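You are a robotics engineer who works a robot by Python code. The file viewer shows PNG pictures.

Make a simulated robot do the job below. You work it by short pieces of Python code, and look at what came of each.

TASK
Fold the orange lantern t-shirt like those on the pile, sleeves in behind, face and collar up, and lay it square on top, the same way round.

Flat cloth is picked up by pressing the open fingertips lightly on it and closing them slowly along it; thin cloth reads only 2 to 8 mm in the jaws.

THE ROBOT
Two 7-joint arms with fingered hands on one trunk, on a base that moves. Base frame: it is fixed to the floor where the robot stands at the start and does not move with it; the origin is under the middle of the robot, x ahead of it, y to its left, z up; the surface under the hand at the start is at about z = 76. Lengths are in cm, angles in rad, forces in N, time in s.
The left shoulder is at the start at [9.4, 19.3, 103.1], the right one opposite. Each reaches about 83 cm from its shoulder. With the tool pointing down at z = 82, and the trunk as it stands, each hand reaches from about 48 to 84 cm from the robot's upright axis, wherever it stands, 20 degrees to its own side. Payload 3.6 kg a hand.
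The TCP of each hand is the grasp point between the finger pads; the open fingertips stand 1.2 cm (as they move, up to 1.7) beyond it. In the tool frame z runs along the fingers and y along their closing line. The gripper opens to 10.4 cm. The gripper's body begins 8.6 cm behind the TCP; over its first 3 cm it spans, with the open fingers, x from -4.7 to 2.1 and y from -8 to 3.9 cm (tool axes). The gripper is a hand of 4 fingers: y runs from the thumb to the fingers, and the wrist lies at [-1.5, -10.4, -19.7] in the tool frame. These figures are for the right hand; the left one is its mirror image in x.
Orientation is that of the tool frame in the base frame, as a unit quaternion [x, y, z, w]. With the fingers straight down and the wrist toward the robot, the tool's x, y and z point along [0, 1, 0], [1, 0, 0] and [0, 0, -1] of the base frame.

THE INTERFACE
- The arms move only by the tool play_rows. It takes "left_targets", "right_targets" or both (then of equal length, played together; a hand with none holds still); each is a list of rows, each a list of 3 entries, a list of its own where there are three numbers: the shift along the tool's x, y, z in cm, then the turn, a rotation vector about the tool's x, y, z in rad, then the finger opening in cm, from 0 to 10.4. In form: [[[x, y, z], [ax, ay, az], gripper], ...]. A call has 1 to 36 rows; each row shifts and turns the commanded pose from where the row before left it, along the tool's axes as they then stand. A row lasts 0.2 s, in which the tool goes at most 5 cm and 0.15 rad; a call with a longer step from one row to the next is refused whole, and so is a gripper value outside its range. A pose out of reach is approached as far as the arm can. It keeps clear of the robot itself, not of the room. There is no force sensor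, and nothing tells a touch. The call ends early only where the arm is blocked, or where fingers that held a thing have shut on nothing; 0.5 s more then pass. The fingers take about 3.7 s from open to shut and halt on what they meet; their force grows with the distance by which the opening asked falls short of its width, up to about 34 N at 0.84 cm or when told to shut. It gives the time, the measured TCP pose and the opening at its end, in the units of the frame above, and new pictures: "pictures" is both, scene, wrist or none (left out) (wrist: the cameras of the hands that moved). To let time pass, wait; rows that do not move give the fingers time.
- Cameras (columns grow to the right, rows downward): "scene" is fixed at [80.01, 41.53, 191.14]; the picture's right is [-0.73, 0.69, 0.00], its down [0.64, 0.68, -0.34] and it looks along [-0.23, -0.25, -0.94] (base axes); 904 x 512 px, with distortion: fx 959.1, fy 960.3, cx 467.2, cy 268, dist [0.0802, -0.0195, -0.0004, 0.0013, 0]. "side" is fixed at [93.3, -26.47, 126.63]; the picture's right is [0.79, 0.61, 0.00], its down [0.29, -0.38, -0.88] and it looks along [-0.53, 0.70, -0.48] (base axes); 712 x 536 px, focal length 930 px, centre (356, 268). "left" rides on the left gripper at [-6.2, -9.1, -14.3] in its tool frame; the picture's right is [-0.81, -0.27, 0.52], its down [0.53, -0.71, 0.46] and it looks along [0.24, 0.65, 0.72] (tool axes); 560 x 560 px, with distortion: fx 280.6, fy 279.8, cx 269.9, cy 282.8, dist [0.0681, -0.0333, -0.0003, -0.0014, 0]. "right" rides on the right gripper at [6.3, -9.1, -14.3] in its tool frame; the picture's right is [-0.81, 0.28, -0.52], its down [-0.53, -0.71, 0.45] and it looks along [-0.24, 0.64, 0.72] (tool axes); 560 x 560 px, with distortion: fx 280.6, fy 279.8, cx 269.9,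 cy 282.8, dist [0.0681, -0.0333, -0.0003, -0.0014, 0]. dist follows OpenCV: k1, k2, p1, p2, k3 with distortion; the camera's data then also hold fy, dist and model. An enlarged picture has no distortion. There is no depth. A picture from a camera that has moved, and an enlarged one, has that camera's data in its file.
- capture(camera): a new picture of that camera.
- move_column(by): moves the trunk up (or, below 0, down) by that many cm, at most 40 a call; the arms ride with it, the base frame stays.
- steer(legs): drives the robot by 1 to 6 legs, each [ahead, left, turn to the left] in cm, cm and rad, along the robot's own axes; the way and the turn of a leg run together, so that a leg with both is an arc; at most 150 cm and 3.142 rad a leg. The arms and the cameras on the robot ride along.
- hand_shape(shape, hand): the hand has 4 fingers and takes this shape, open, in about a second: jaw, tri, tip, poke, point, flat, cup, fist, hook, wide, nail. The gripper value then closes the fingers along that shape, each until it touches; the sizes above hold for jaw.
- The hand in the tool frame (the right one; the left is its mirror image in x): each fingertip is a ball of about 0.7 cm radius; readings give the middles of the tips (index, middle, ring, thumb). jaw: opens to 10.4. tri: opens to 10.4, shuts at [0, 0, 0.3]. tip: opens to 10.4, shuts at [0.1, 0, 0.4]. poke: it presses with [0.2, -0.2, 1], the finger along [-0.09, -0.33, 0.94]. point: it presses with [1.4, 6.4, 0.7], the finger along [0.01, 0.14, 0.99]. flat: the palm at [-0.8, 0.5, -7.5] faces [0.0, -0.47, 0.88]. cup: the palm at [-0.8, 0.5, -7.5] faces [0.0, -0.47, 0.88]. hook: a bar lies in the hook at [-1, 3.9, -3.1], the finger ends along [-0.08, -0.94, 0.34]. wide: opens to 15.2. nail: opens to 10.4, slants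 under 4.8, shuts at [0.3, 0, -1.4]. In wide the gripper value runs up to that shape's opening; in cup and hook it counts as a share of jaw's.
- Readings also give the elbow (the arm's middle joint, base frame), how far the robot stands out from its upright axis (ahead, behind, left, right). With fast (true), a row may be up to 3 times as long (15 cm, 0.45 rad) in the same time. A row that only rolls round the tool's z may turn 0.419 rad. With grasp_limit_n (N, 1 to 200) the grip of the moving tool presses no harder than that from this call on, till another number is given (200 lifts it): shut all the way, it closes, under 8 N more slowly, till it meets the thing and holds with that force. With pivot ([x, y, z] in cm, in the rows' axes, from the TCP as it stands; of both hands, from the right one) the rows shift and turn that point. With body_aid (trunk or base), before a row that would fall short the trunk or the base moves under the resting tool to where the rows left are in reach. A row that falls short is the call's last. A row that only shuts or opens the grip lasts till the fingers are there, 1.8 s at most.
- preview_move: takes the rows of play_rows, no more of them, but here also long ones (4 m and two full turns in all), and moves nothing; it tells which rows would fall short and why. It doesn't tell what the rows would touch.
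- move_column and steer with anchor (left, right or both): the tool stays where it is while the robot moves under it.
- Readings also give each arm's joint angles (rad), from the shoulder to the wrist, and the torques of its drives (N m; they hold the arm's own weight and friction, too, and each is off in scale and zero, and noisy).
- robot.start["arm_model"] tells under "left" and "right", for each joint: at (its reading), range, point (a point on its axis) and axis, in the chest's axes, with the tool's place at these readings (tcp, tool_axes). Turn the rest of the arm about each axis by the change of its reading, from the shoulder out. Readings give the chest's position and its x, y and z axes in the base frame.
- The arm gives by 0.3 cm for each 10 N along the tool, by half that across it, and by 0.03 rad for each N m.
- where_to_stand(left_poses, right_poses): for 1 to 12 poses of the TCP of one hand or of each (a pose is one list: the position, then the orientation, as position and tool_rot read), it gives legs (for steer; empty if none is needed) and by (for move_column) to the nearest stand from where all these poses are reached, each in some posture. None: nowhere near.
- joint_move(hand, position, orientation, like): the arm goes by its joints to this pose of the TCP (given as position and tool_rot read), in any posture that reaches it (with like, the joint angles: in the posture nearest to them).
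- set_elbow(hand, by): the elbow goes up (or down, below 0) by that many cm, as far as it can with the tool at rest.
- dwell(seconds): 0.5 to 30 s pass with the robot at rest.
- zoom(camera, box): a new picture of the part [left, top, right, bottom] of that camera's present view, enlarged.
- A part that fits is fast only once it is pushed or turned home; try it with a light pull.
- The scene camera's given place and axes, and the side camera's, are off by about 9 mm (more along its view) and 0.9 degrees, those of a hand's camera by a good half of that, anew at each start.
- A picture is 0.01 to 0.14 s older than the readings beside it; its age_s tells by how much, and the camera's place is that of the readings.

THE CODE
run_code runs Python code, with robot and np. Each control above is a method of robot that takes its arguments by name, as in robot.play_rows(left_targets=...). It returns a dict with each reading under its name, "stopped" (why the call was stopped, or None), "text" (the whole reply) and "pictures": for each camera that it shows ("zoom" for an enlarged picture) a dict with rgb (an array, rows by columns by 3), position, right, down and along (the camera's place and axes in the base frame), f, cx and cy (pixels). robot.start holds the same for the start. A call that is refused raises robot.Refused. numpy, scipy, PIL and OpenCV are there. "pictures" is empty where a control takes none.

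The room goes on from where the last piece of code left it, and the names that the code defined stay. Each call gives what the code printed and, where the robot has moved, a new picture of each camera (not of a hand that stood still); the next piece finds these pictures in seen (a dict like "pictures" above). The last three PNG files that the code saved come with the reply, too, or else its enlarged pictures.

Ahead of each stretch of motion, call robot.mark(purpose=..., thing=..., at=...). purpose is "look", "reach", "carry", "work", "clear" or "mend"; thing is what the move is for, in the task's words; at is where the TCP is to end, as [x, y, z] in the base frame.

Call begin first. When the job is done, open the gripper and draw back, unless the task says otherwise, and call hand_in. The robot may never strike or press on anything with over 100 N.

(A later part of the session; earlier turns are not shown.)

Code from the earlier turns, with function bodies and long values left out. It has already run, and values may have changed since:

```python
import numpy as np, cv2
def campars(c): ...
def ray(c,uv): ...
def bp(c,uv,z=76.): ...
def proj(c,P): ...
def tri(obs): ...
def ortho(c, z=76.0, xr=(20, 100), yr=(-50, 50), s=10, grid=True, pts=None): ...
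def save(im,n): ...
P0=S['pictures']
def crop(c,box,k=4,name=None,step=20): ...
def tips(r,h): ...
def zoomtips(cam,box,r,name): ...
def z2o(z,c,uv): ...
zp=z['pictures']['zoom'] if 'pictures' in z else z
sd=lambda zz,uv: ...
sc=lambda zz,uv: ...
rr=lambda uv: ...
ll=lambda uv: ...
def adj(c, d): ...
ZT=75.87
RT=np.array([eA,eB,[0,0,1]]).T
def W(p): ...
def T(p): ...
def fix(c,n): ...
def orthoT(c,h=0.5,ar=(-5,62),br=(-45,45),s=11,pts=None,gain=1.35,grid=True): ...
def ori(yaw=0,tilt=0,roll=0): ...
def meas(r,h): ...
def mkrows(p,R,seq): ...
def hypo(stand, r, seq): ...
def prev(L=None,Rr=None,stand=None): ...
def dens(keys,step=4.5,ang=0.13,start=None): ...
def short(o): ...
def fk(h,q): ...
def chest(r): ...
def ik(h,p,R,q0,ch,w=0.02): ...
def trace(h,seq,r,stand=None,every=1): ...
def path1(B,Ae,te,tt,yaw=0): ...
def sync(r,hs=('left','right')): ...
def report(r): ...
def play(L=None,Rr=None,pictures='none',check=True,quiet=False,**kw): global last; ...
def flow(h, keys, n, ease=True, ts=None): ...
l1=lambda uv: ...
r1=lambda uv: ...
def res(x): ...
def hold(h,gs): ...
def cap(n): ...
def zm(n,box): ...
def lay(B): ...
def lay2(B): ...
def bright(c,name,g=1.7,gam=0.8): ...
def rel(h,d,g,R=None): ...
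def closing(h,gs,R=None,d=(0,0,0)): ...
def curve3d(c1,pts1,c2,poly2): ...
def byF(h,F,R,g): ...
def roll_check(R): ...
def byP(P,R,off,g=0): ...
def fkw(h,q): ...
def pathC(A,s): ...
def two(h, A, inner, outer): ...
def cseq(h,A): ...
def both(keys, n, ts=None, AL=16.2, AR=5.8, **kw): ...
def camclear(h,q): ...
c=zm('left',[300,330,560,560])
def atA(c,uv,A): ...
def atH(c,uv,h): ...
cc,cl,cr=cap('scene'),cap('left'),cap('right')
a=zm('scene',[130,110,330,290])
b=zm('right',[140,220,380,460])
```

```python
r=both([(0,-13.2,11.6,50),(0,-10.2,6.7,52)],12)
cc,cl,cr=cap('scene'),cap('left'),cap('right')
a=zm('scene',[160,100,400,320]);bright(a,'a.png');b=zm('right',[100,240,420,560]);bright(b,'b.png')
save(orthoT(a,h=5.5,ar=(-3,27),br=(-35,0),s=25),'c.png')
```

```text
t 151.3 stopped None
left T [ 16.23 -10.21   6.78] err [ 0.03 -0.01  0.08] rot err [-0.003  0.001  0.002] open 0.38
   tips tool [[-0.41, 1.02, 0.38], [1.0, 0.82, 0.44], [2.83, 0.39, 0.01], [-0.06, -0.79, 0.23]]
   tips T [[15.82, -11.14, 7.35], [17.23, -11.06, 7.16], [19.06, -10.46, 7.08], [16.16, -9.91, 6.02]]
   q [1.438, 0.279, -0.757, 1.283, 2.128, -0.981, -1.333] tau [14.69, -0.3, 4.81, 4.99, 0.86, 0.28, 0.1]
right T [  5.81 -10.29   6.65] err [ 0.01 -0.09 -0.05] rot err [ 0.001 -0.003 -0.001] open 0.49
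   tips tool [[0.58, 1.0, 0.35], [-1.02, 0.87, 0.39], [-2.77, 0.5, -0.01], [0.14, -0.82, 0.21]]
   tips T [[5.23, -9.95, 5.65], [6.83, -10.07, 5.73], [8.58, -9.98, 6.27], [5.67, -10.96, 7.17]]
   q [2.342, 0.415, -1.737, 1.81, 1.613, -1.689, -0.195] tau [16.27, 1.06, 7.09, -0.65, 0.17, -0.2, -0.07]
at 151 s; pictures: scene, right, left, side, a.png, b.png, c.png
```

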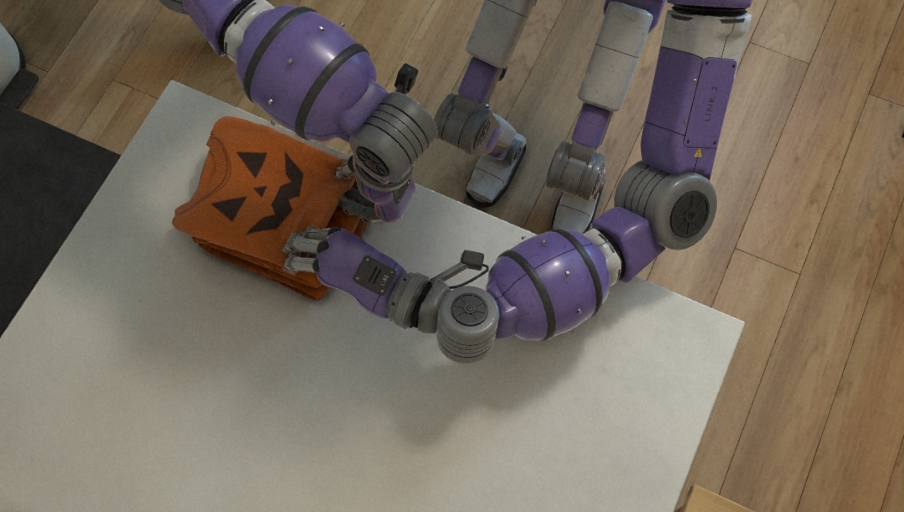

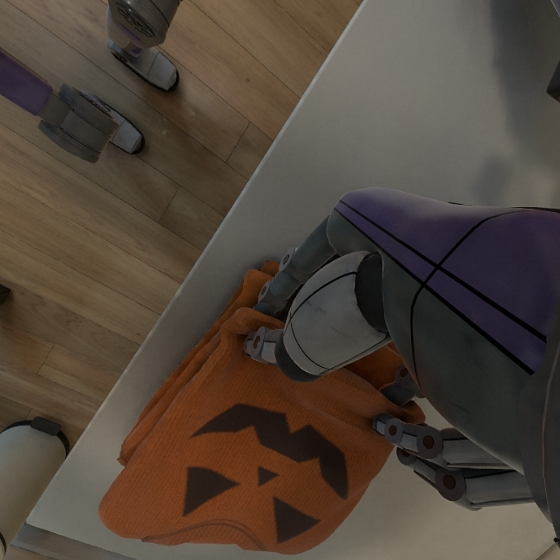

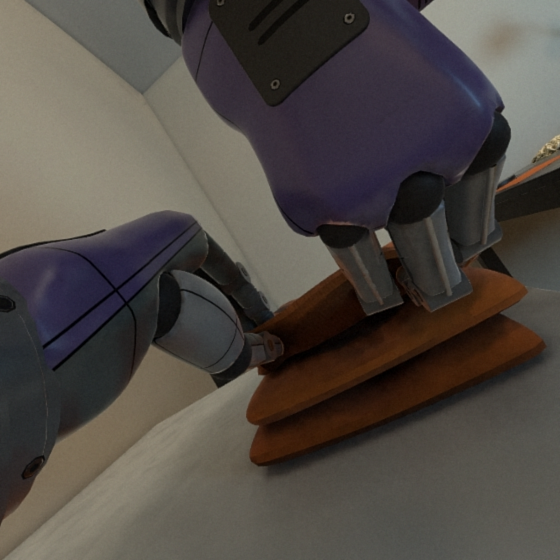

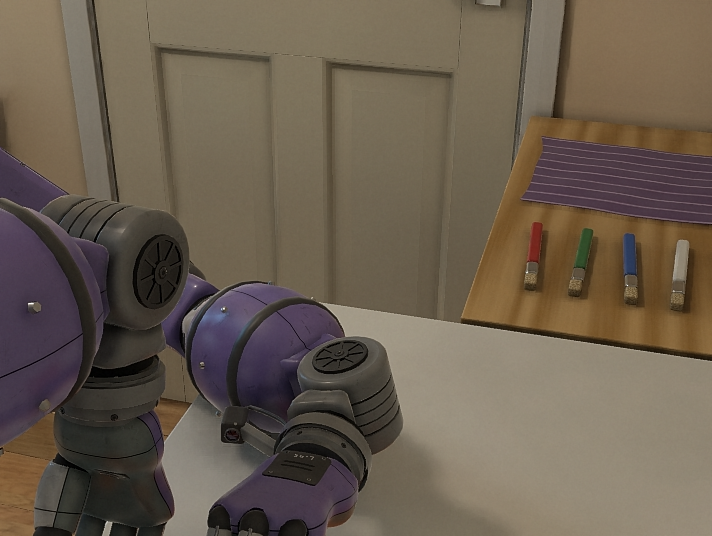

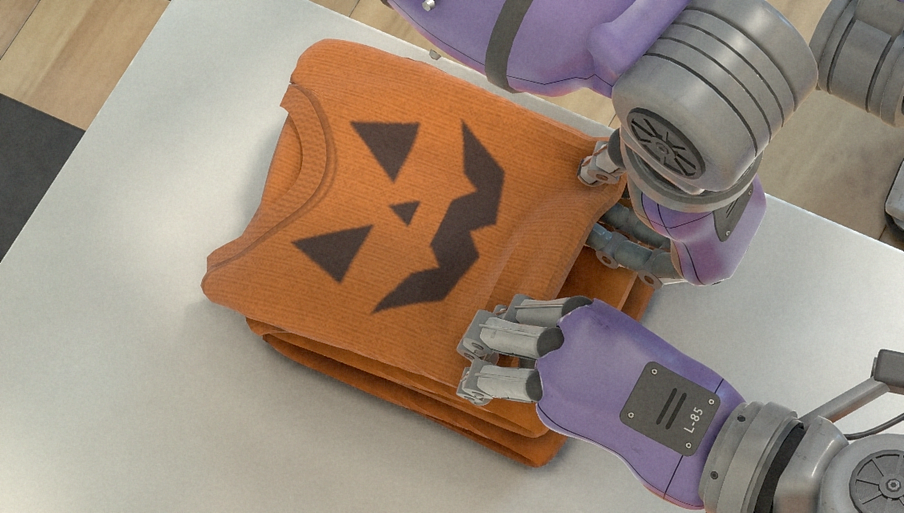

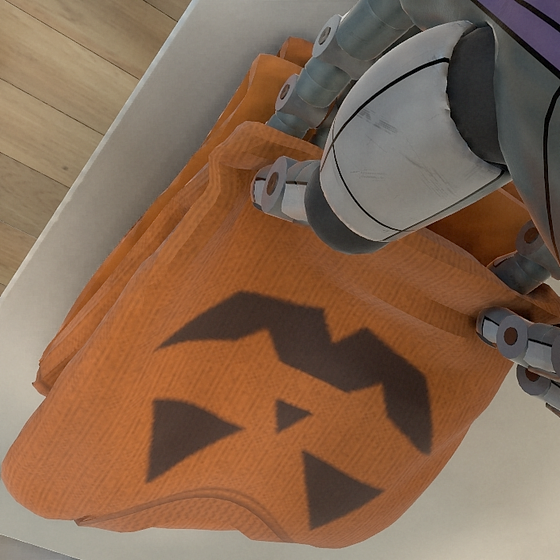

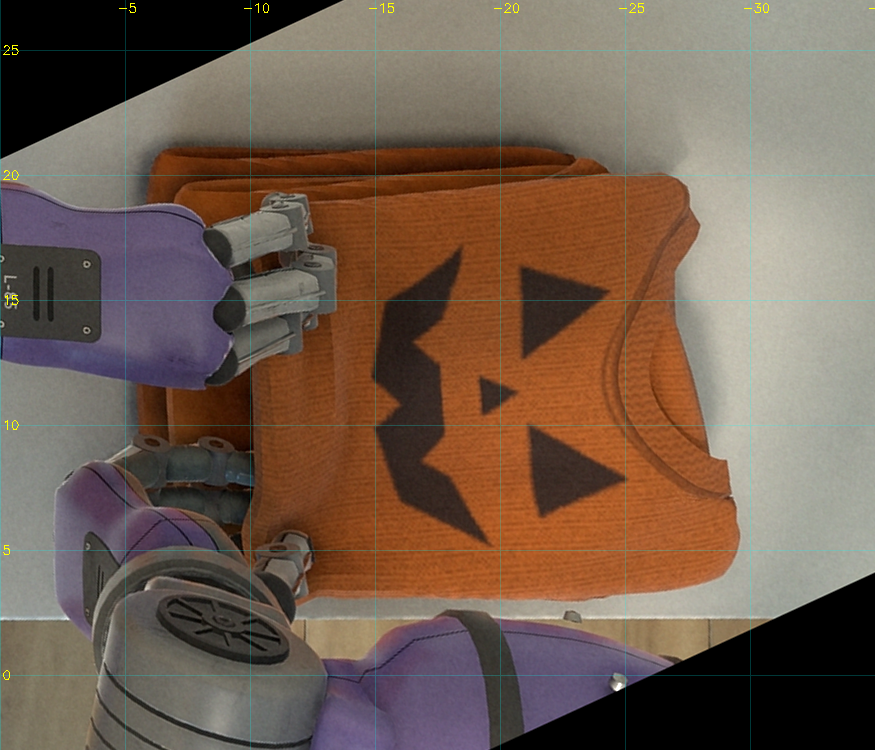

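```python
r=play(flow('left',[(W([16.1,-7.5,6.2]),ori(-90,56),0)],7),flow('right',[(W([5.7,-7.0,6.2]),ori(90,-56),0)],7))
cc,cl,cr=cap('scene'),cap('left'),cap('right')
a=zm('scene',[160,100,400,320]);bright(a,'a.png');b=zm('right',[80,240,400,560]);bright(b,'b.png')
save(orthoT(a,h=5.5,ar=(-3,27),br=(-35,0),s=25),'c.png')
```

```text
t 153.1 stopped None
left T [16.14 -7.54  6.27] err [ 0.04 -0.04  0.07] rot err [ 0.    -0.003 -0.001] open 0.38
   tips tool [[-0.41, 1.02, 0.38], [1.0, 0.82, 0.44], [2.83, 0.39, 0.01], [-0.06, -0.79, 0.23]]
   tips T [[15.73, -8.42, 6.9], [17.14, -8.36, 6.71], [18.97, -7.77, 6.6], [16.09, -7.29, 5.49]]
   q [1.389, 0.314, -0.709, 1.265, 2.218, -1.038, -1.433] tau [14.31, 0.09, 4.66, 4.94, 0.97, 0.18, 0.05]
right T [ 5.73 -7.08  6.16] err [ 0.03 -0.08 -0.04] rot err [-0.003 -0.005  0.   ] open 0.49
   tips tool [[0.58, 1.0, 0.35], [-1.02, 0.87, 0.39], [-2.77, 0.5, -0.01], [0.14, -0.82, 0.21]]
   tips T [[5.16, -6.82, 5.13], [6.76, -6.92, 5.22], [8.5, -6.79, 5.76], [5.59, -7.71, 6.72]]
   q [2.325, 0.269, -1.752, 1.712, 1.611, -1.735, -0.148] tau [17.31, 1.21, 6.61, -0.5, 0.12, -0.37, 0.07]
at 153 s; pictures: scene, right, left, side, a.png, b.png, c.png
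```

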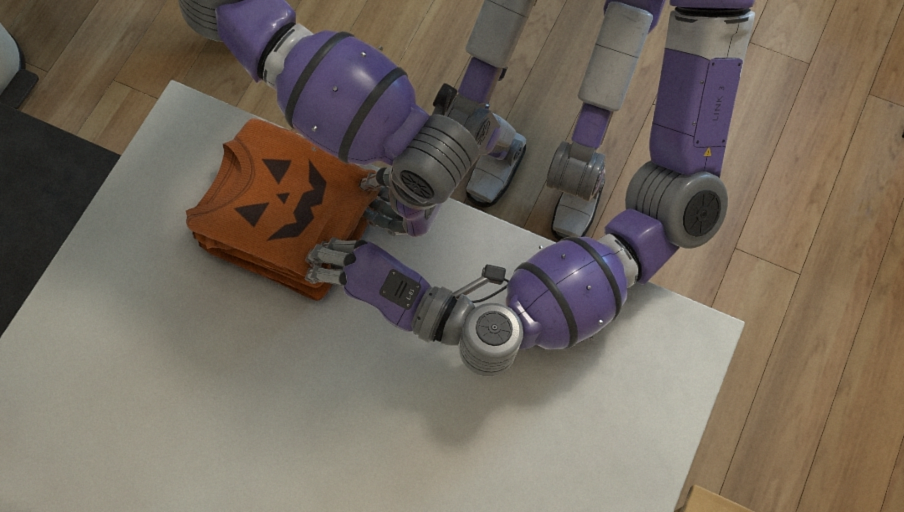

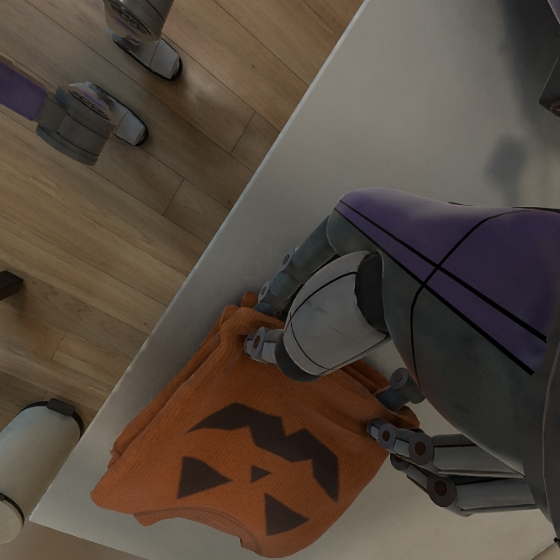

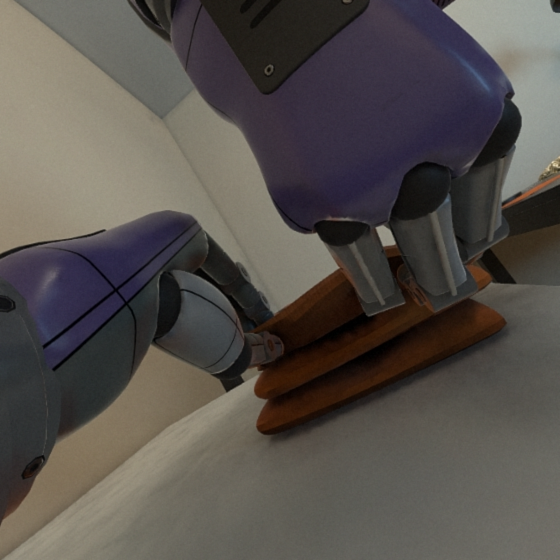

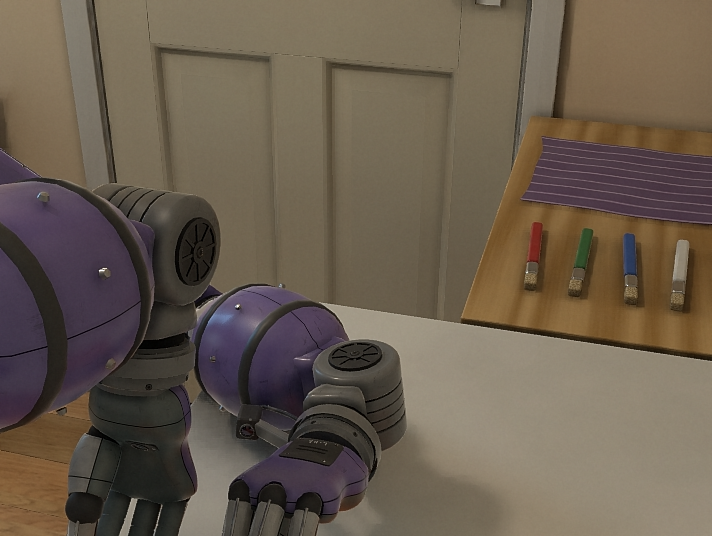

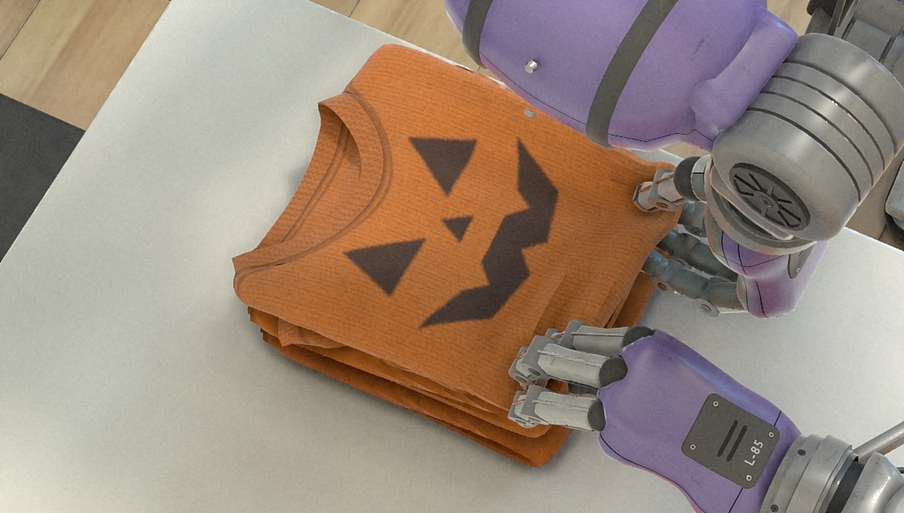

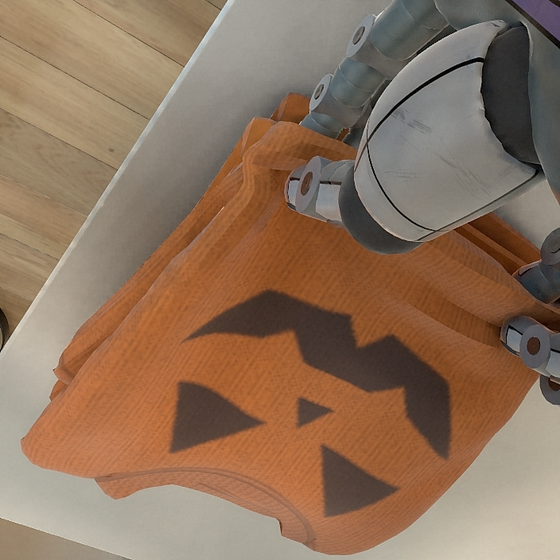

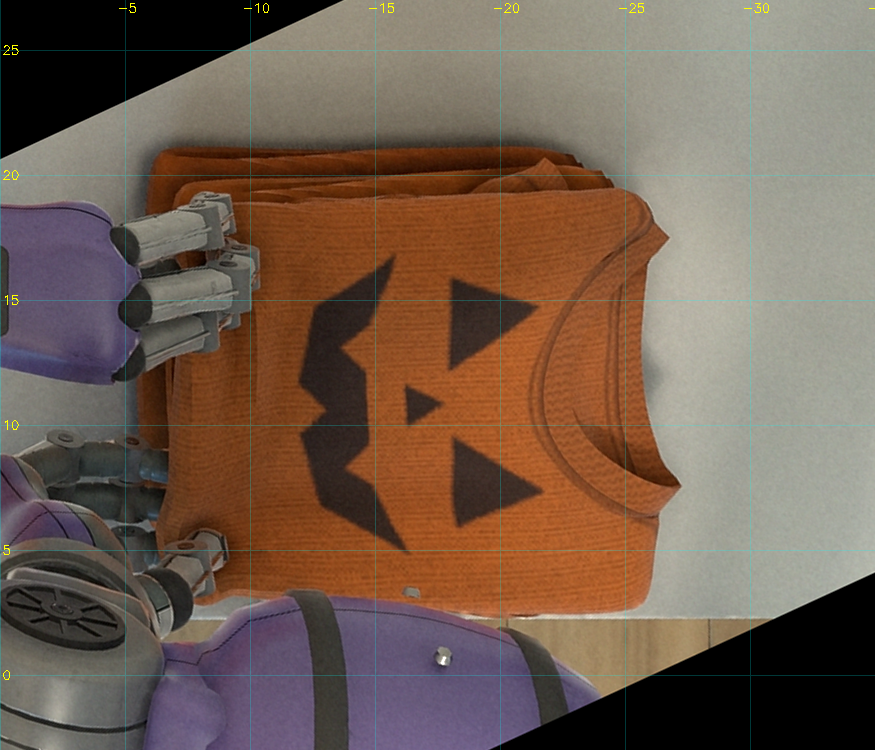

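```python
for nm,ob in dict(eyeN=[(a,(409,137)),(b,(170,453))],eyeF=[(a,(343,253)),(b,(324,518))],nose=[(a,(443,220)),(b,(297,428))],mN=[(a,(519,136)),(b,(182,340))],mF=[(a,(418,327)),(b,(447,461))],tipN=[(a,(318,103)),(b,(115,498))]).items():
    X,e=tri(ob);print(nm,np.round(T(X),2),np.round(e,2))
robot.mark(purpose='clear',thing='folded t-shirt on the pile',at=list(map(float,W([15,4,12]))))
st=[([0,-0.3,-0.3],0),([0,-0.45,-0.45],0),([0,-0.4,-0.4],1.3),([0,-0.3,-0.35],1.85),([0,-0.1,-0.3],2.4),([0,0.3,-0.3],2.9),([0,1.1,-0.3],3.0),([0,2.4,-0.2],3.0),([0,4.2,0.2],3.0),([0,6.3,1.2],3.0),([0,8.3,2.8],3.0),([0,9.8,4.4],3.0),([0,10.5,5.3],3.0)]
le=[56]*8+[53,48,42,36,32]
L=[rel('left',d,g,ori(-90,l)) for (d,g),l in zip(st,le)];Rr=[rel('right',d,g,ori(90,-l)) for (d,g),l in zip(st,le)]
r=play(L,Rr)
cc,cl,cr=cap('scene'),cap('left'),cap('right')
a=zm('scene',[160,100,400,320]);bright(a,'a.png');b=zm('left',[180,200,480,500]);bright(b,'b.png')
save(orthoT(a,h=5.5,ar=(-3,27),br=(-35,0),s=25),'c.png')
```

```text
eyeN [  7.88 -20.98   7.09] [0. 0.]
eyeF [ 15.3  -20.68   7.49] [0.05 0.05]
nose [ 11.37 -16.97   7.22] [0.06 0.06]
mN [  5.33 -15.7    6.94] [0.02 0.02]
mF [ 17.38 -14.98   7.7 ] [0.01 0.01]
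tipN [  7.87 -26.91   5.81] [0.18 0.18]
t 156.6 stopped None
left T [16.09  2.97 11.53] err [-0.01 -0.03  0.03] rot err [-0.001 -0.001 -0.001] open 2.99
   tips tool [[-0.65, 2.26, 0.38], [1.12, 2.21, 0.36], [2.59, 2.34, -0.01], [0.03, -2.32, 0.34]]
   tips T [[15.43, 0.85, 12.41], [17.2, 0.9, 12.4], [18.67, 0.99, 12.78], [16.12, 4.75, 10.01]]
   q [1.658, 0.616, -0.822, 1.475, 2.053, -1.168, -1.011] tau [14.28, 1.12, 6.41, 3.08, 1.0, 0.41, 0.04]
right T [ 5.74  3.46 11.47] err [ 0.04 -0.04 -0.03] rot err [ 0.003 -0.002 -0.001] open 3.02
   tips tool [[0.6, 2.25, 0.37], [-1.07, 2.21, 0.4], [-2.76, 2.26, -0.05], [0.0, -2.34, 0.34]]
   tips T [[5.15, 5.18, 9.97], [6.82, 5.13, 9.97], [8.51, 5.4, 10.33], [5.74, 1.29, 12.41]]
   q [2.327, 0.229, -1.506, 1.648, 1.707, -1.564, -0.145] tau [17.58, 1.26, 7.01, -1.37, 0.3, 0.19, -0.05]
at 157 s; pictures: scene, right, left, side, a.png, b.png, c.png
```

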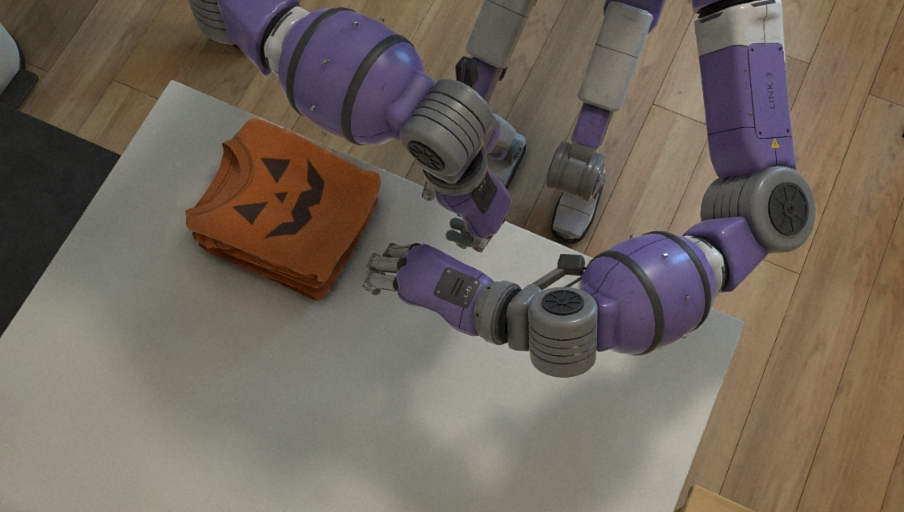

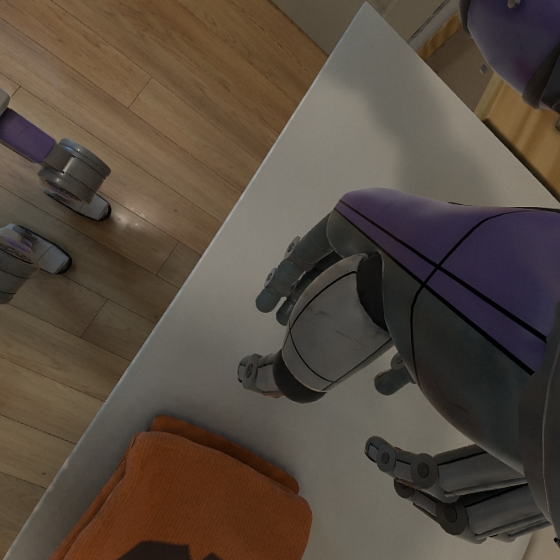

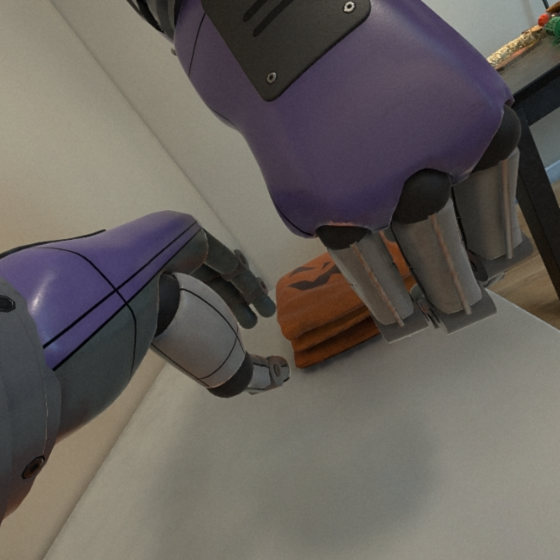

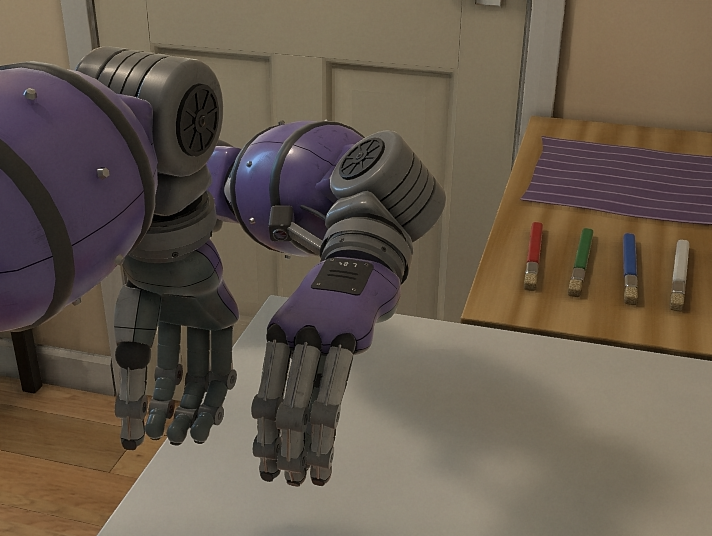

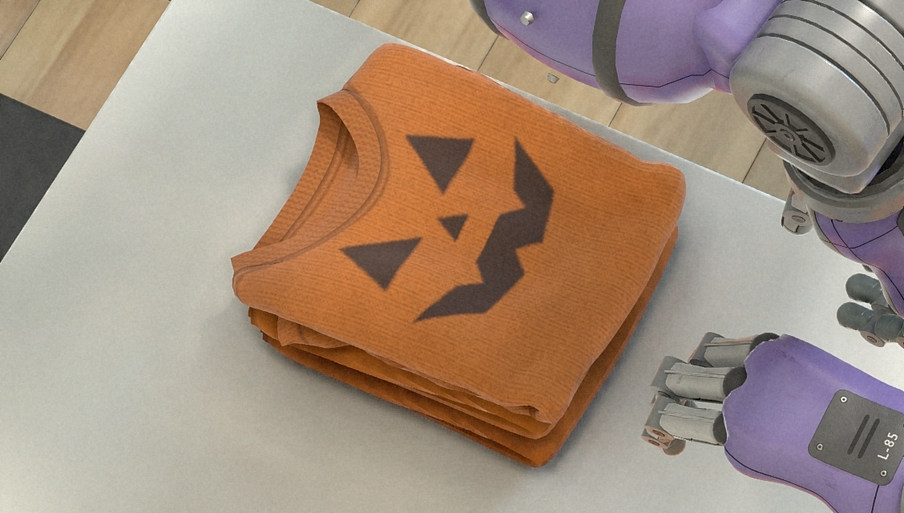

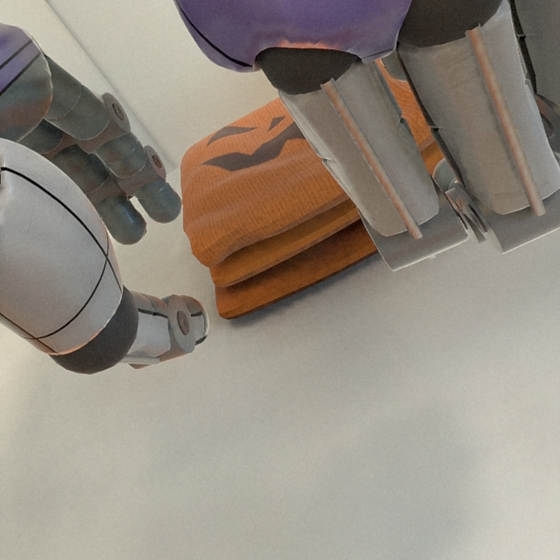

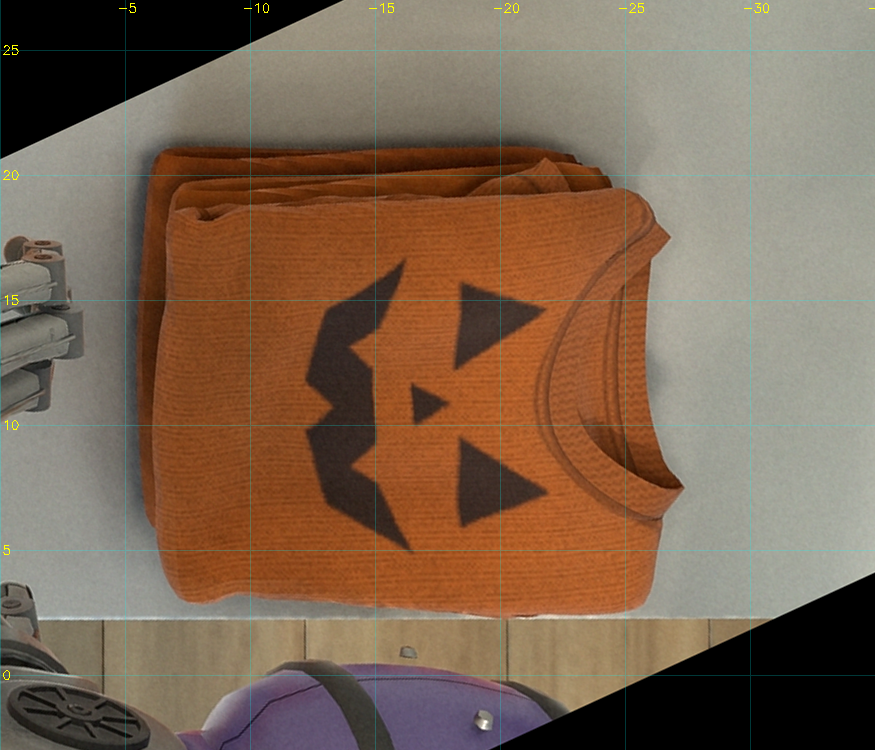

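```python
KL=[(W([15,11,16]),ori(-78,28),6.5),(W([11,22,20]),ori(-55,22),10.4)]
KR=[(W([3.5,1,17]),ori(80,-15),6.5),(W([0,-4,22]),ori(62,8),10.4)]
robot.mark(purpose='clear',thing='pile of t-shirts',at=list(map(float,KL[-1][0])))
L=flow('left',KL,15);Rr=flow('right',KR,15)
L=[(p,R,min(10.4,3+0.52*(i+1))) for i,(p,R,g) in enumerate(L)];Rr=[(p,R,min(10.4,3+0.52*(i+1))) for i,(p,R,g) in enumerate(Rr)]
r=play(L,Rr)
cc,cl,cr=cap('scene'),cap('left'),cap('right')
a=zm('scene',[160,100,400,320]);bright(a,'a.png')
save(np.hstack([orthoT(fix(zp,'scene'),h=3.4,ar=(-2,25),br=(-32,-2),s=16),orthoT(a,h=6.0,ar=(-2,25),br=(-32,-2),s=16)]),'c.png')
d=np.hstack([P0['scene']['rgb'][230:310,180:390],cc['rgb'][230:310,180:390]]);save(cv2.resize(d,None,fx=2.5,fy=2.5,interpolation=cv2.INTER_CUBIC),'b.png')
```

```text
t 160.1 stopped None
left T [11.03 21.91 20.02] err [ 0.03 -0.09  0.02] rot err [-0.003 -0.002 -0.002] open 9.83
   tips tool [[-0.59, 5.59, 0.42], [1.07, 5.89, 0.37], [2.81, 5.96, -0.05], [-0.03, -5.92, 0.22]]
   tips T [[13.59, 17.2, 21.75], [15.1, 17.93, 21.91], [16.48, 19.0, 22.32], [7.92, 26.32, 17.58]]
   q [1.658, 1.332, -0.696, 1.984, 1.967, -0.96, -0.412] tau [9.1, 4.47, 6.8, -0.06, 0.45, 0.65, 0.05]
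right T [-0.02 -4.13 21.97] err [-0.02 -0.13 -0.03] rot err [0.002 0.003 0.001] open 9.77
   tips tool [[0.61, 5.41, 0.41], [-1.16, 5.95, 0.41], [-2.66, 5.95, 0.14], [0.04, -6.05, 0.11]]
   tips T [[1.98, 0.93, 22.32], [3.8, 0.58, 22.39], [5.11, -0.16, 22.65], [-2.86, -9.39, 21.02]]
   q [2.32, 0.974, -1.169, 2.335, 1.702, -1.133, 0.372] tau [12.56, -0.03, 6.14, -2.79, -0.18, 1.12, 0.02]
at 160 s; pictures: scene, right, left, side, a.png, c.png, b.png
```

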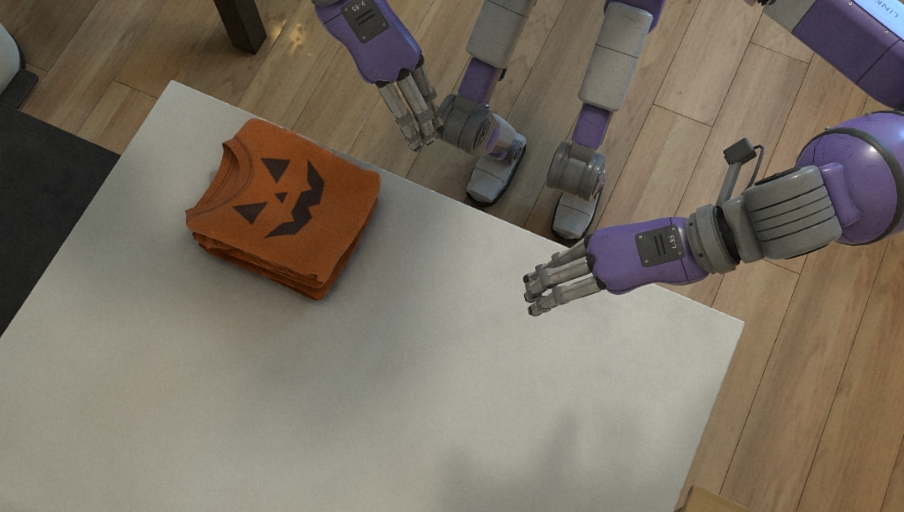

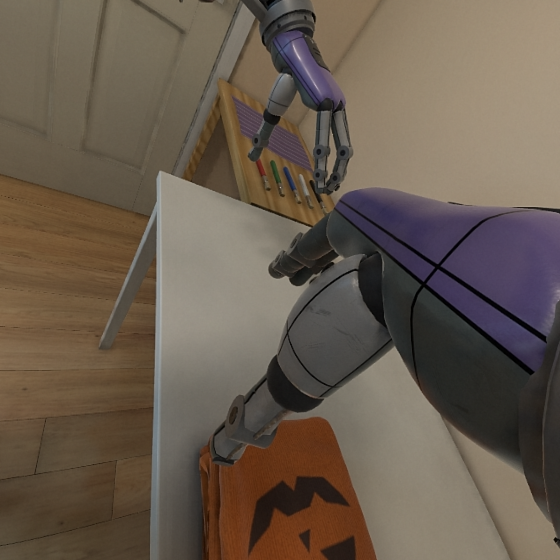

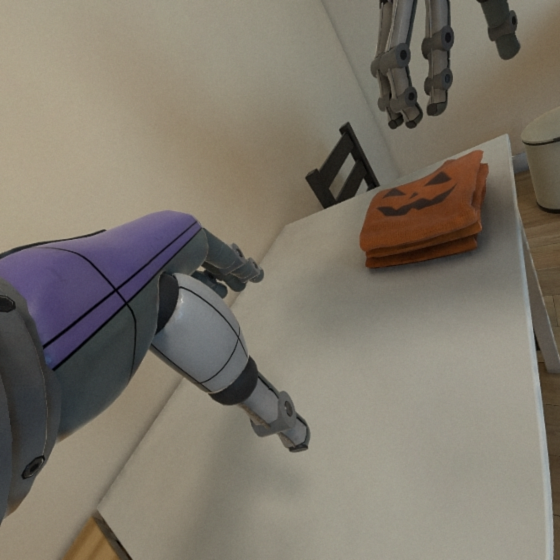

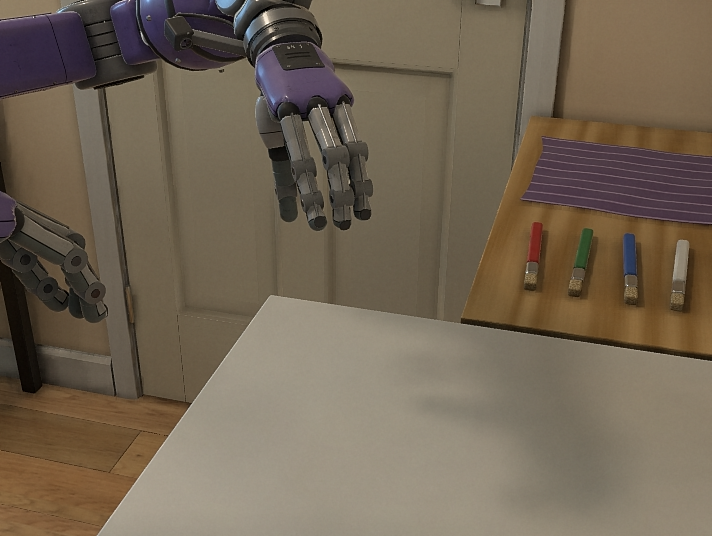

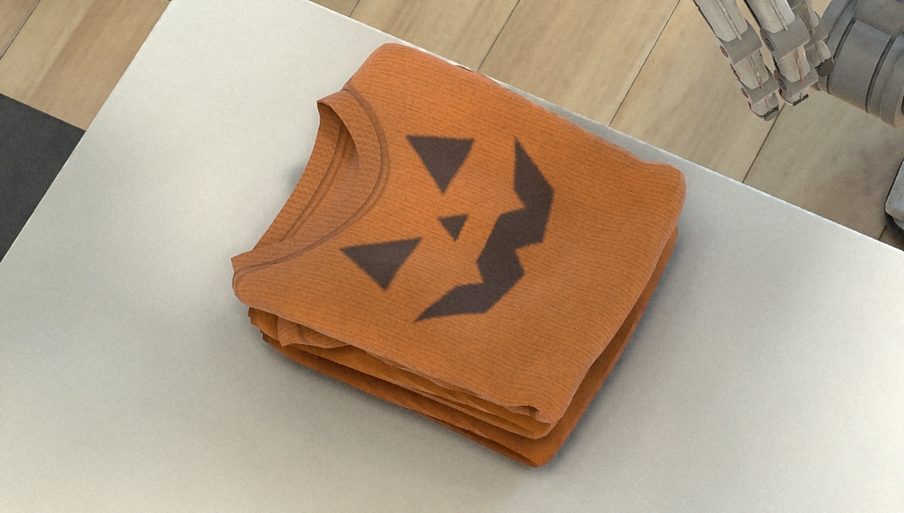

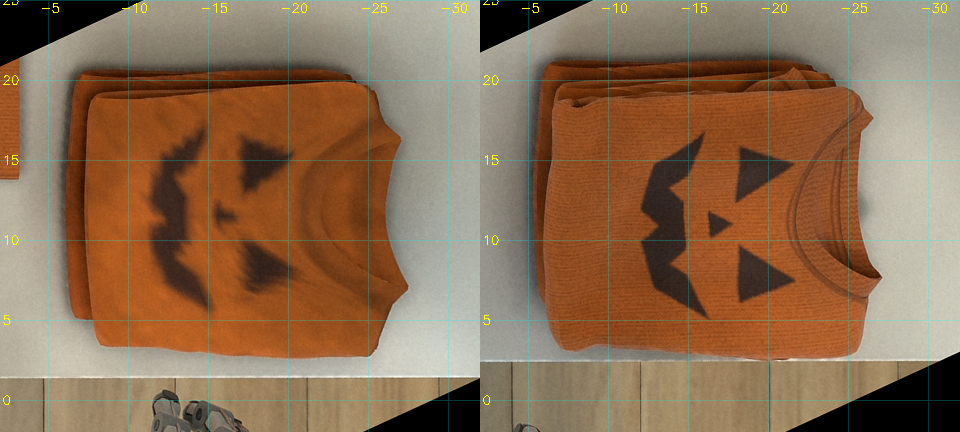

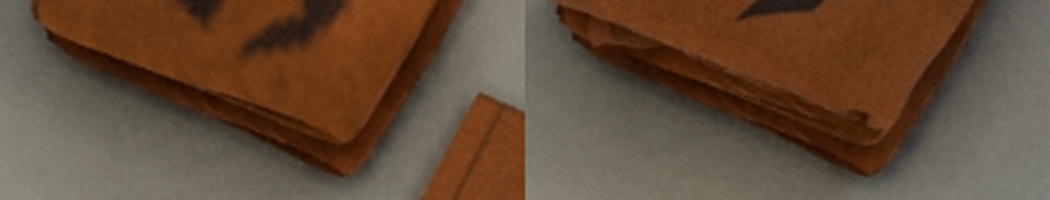

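Request:
hand_in()

```text
Handed in.
```

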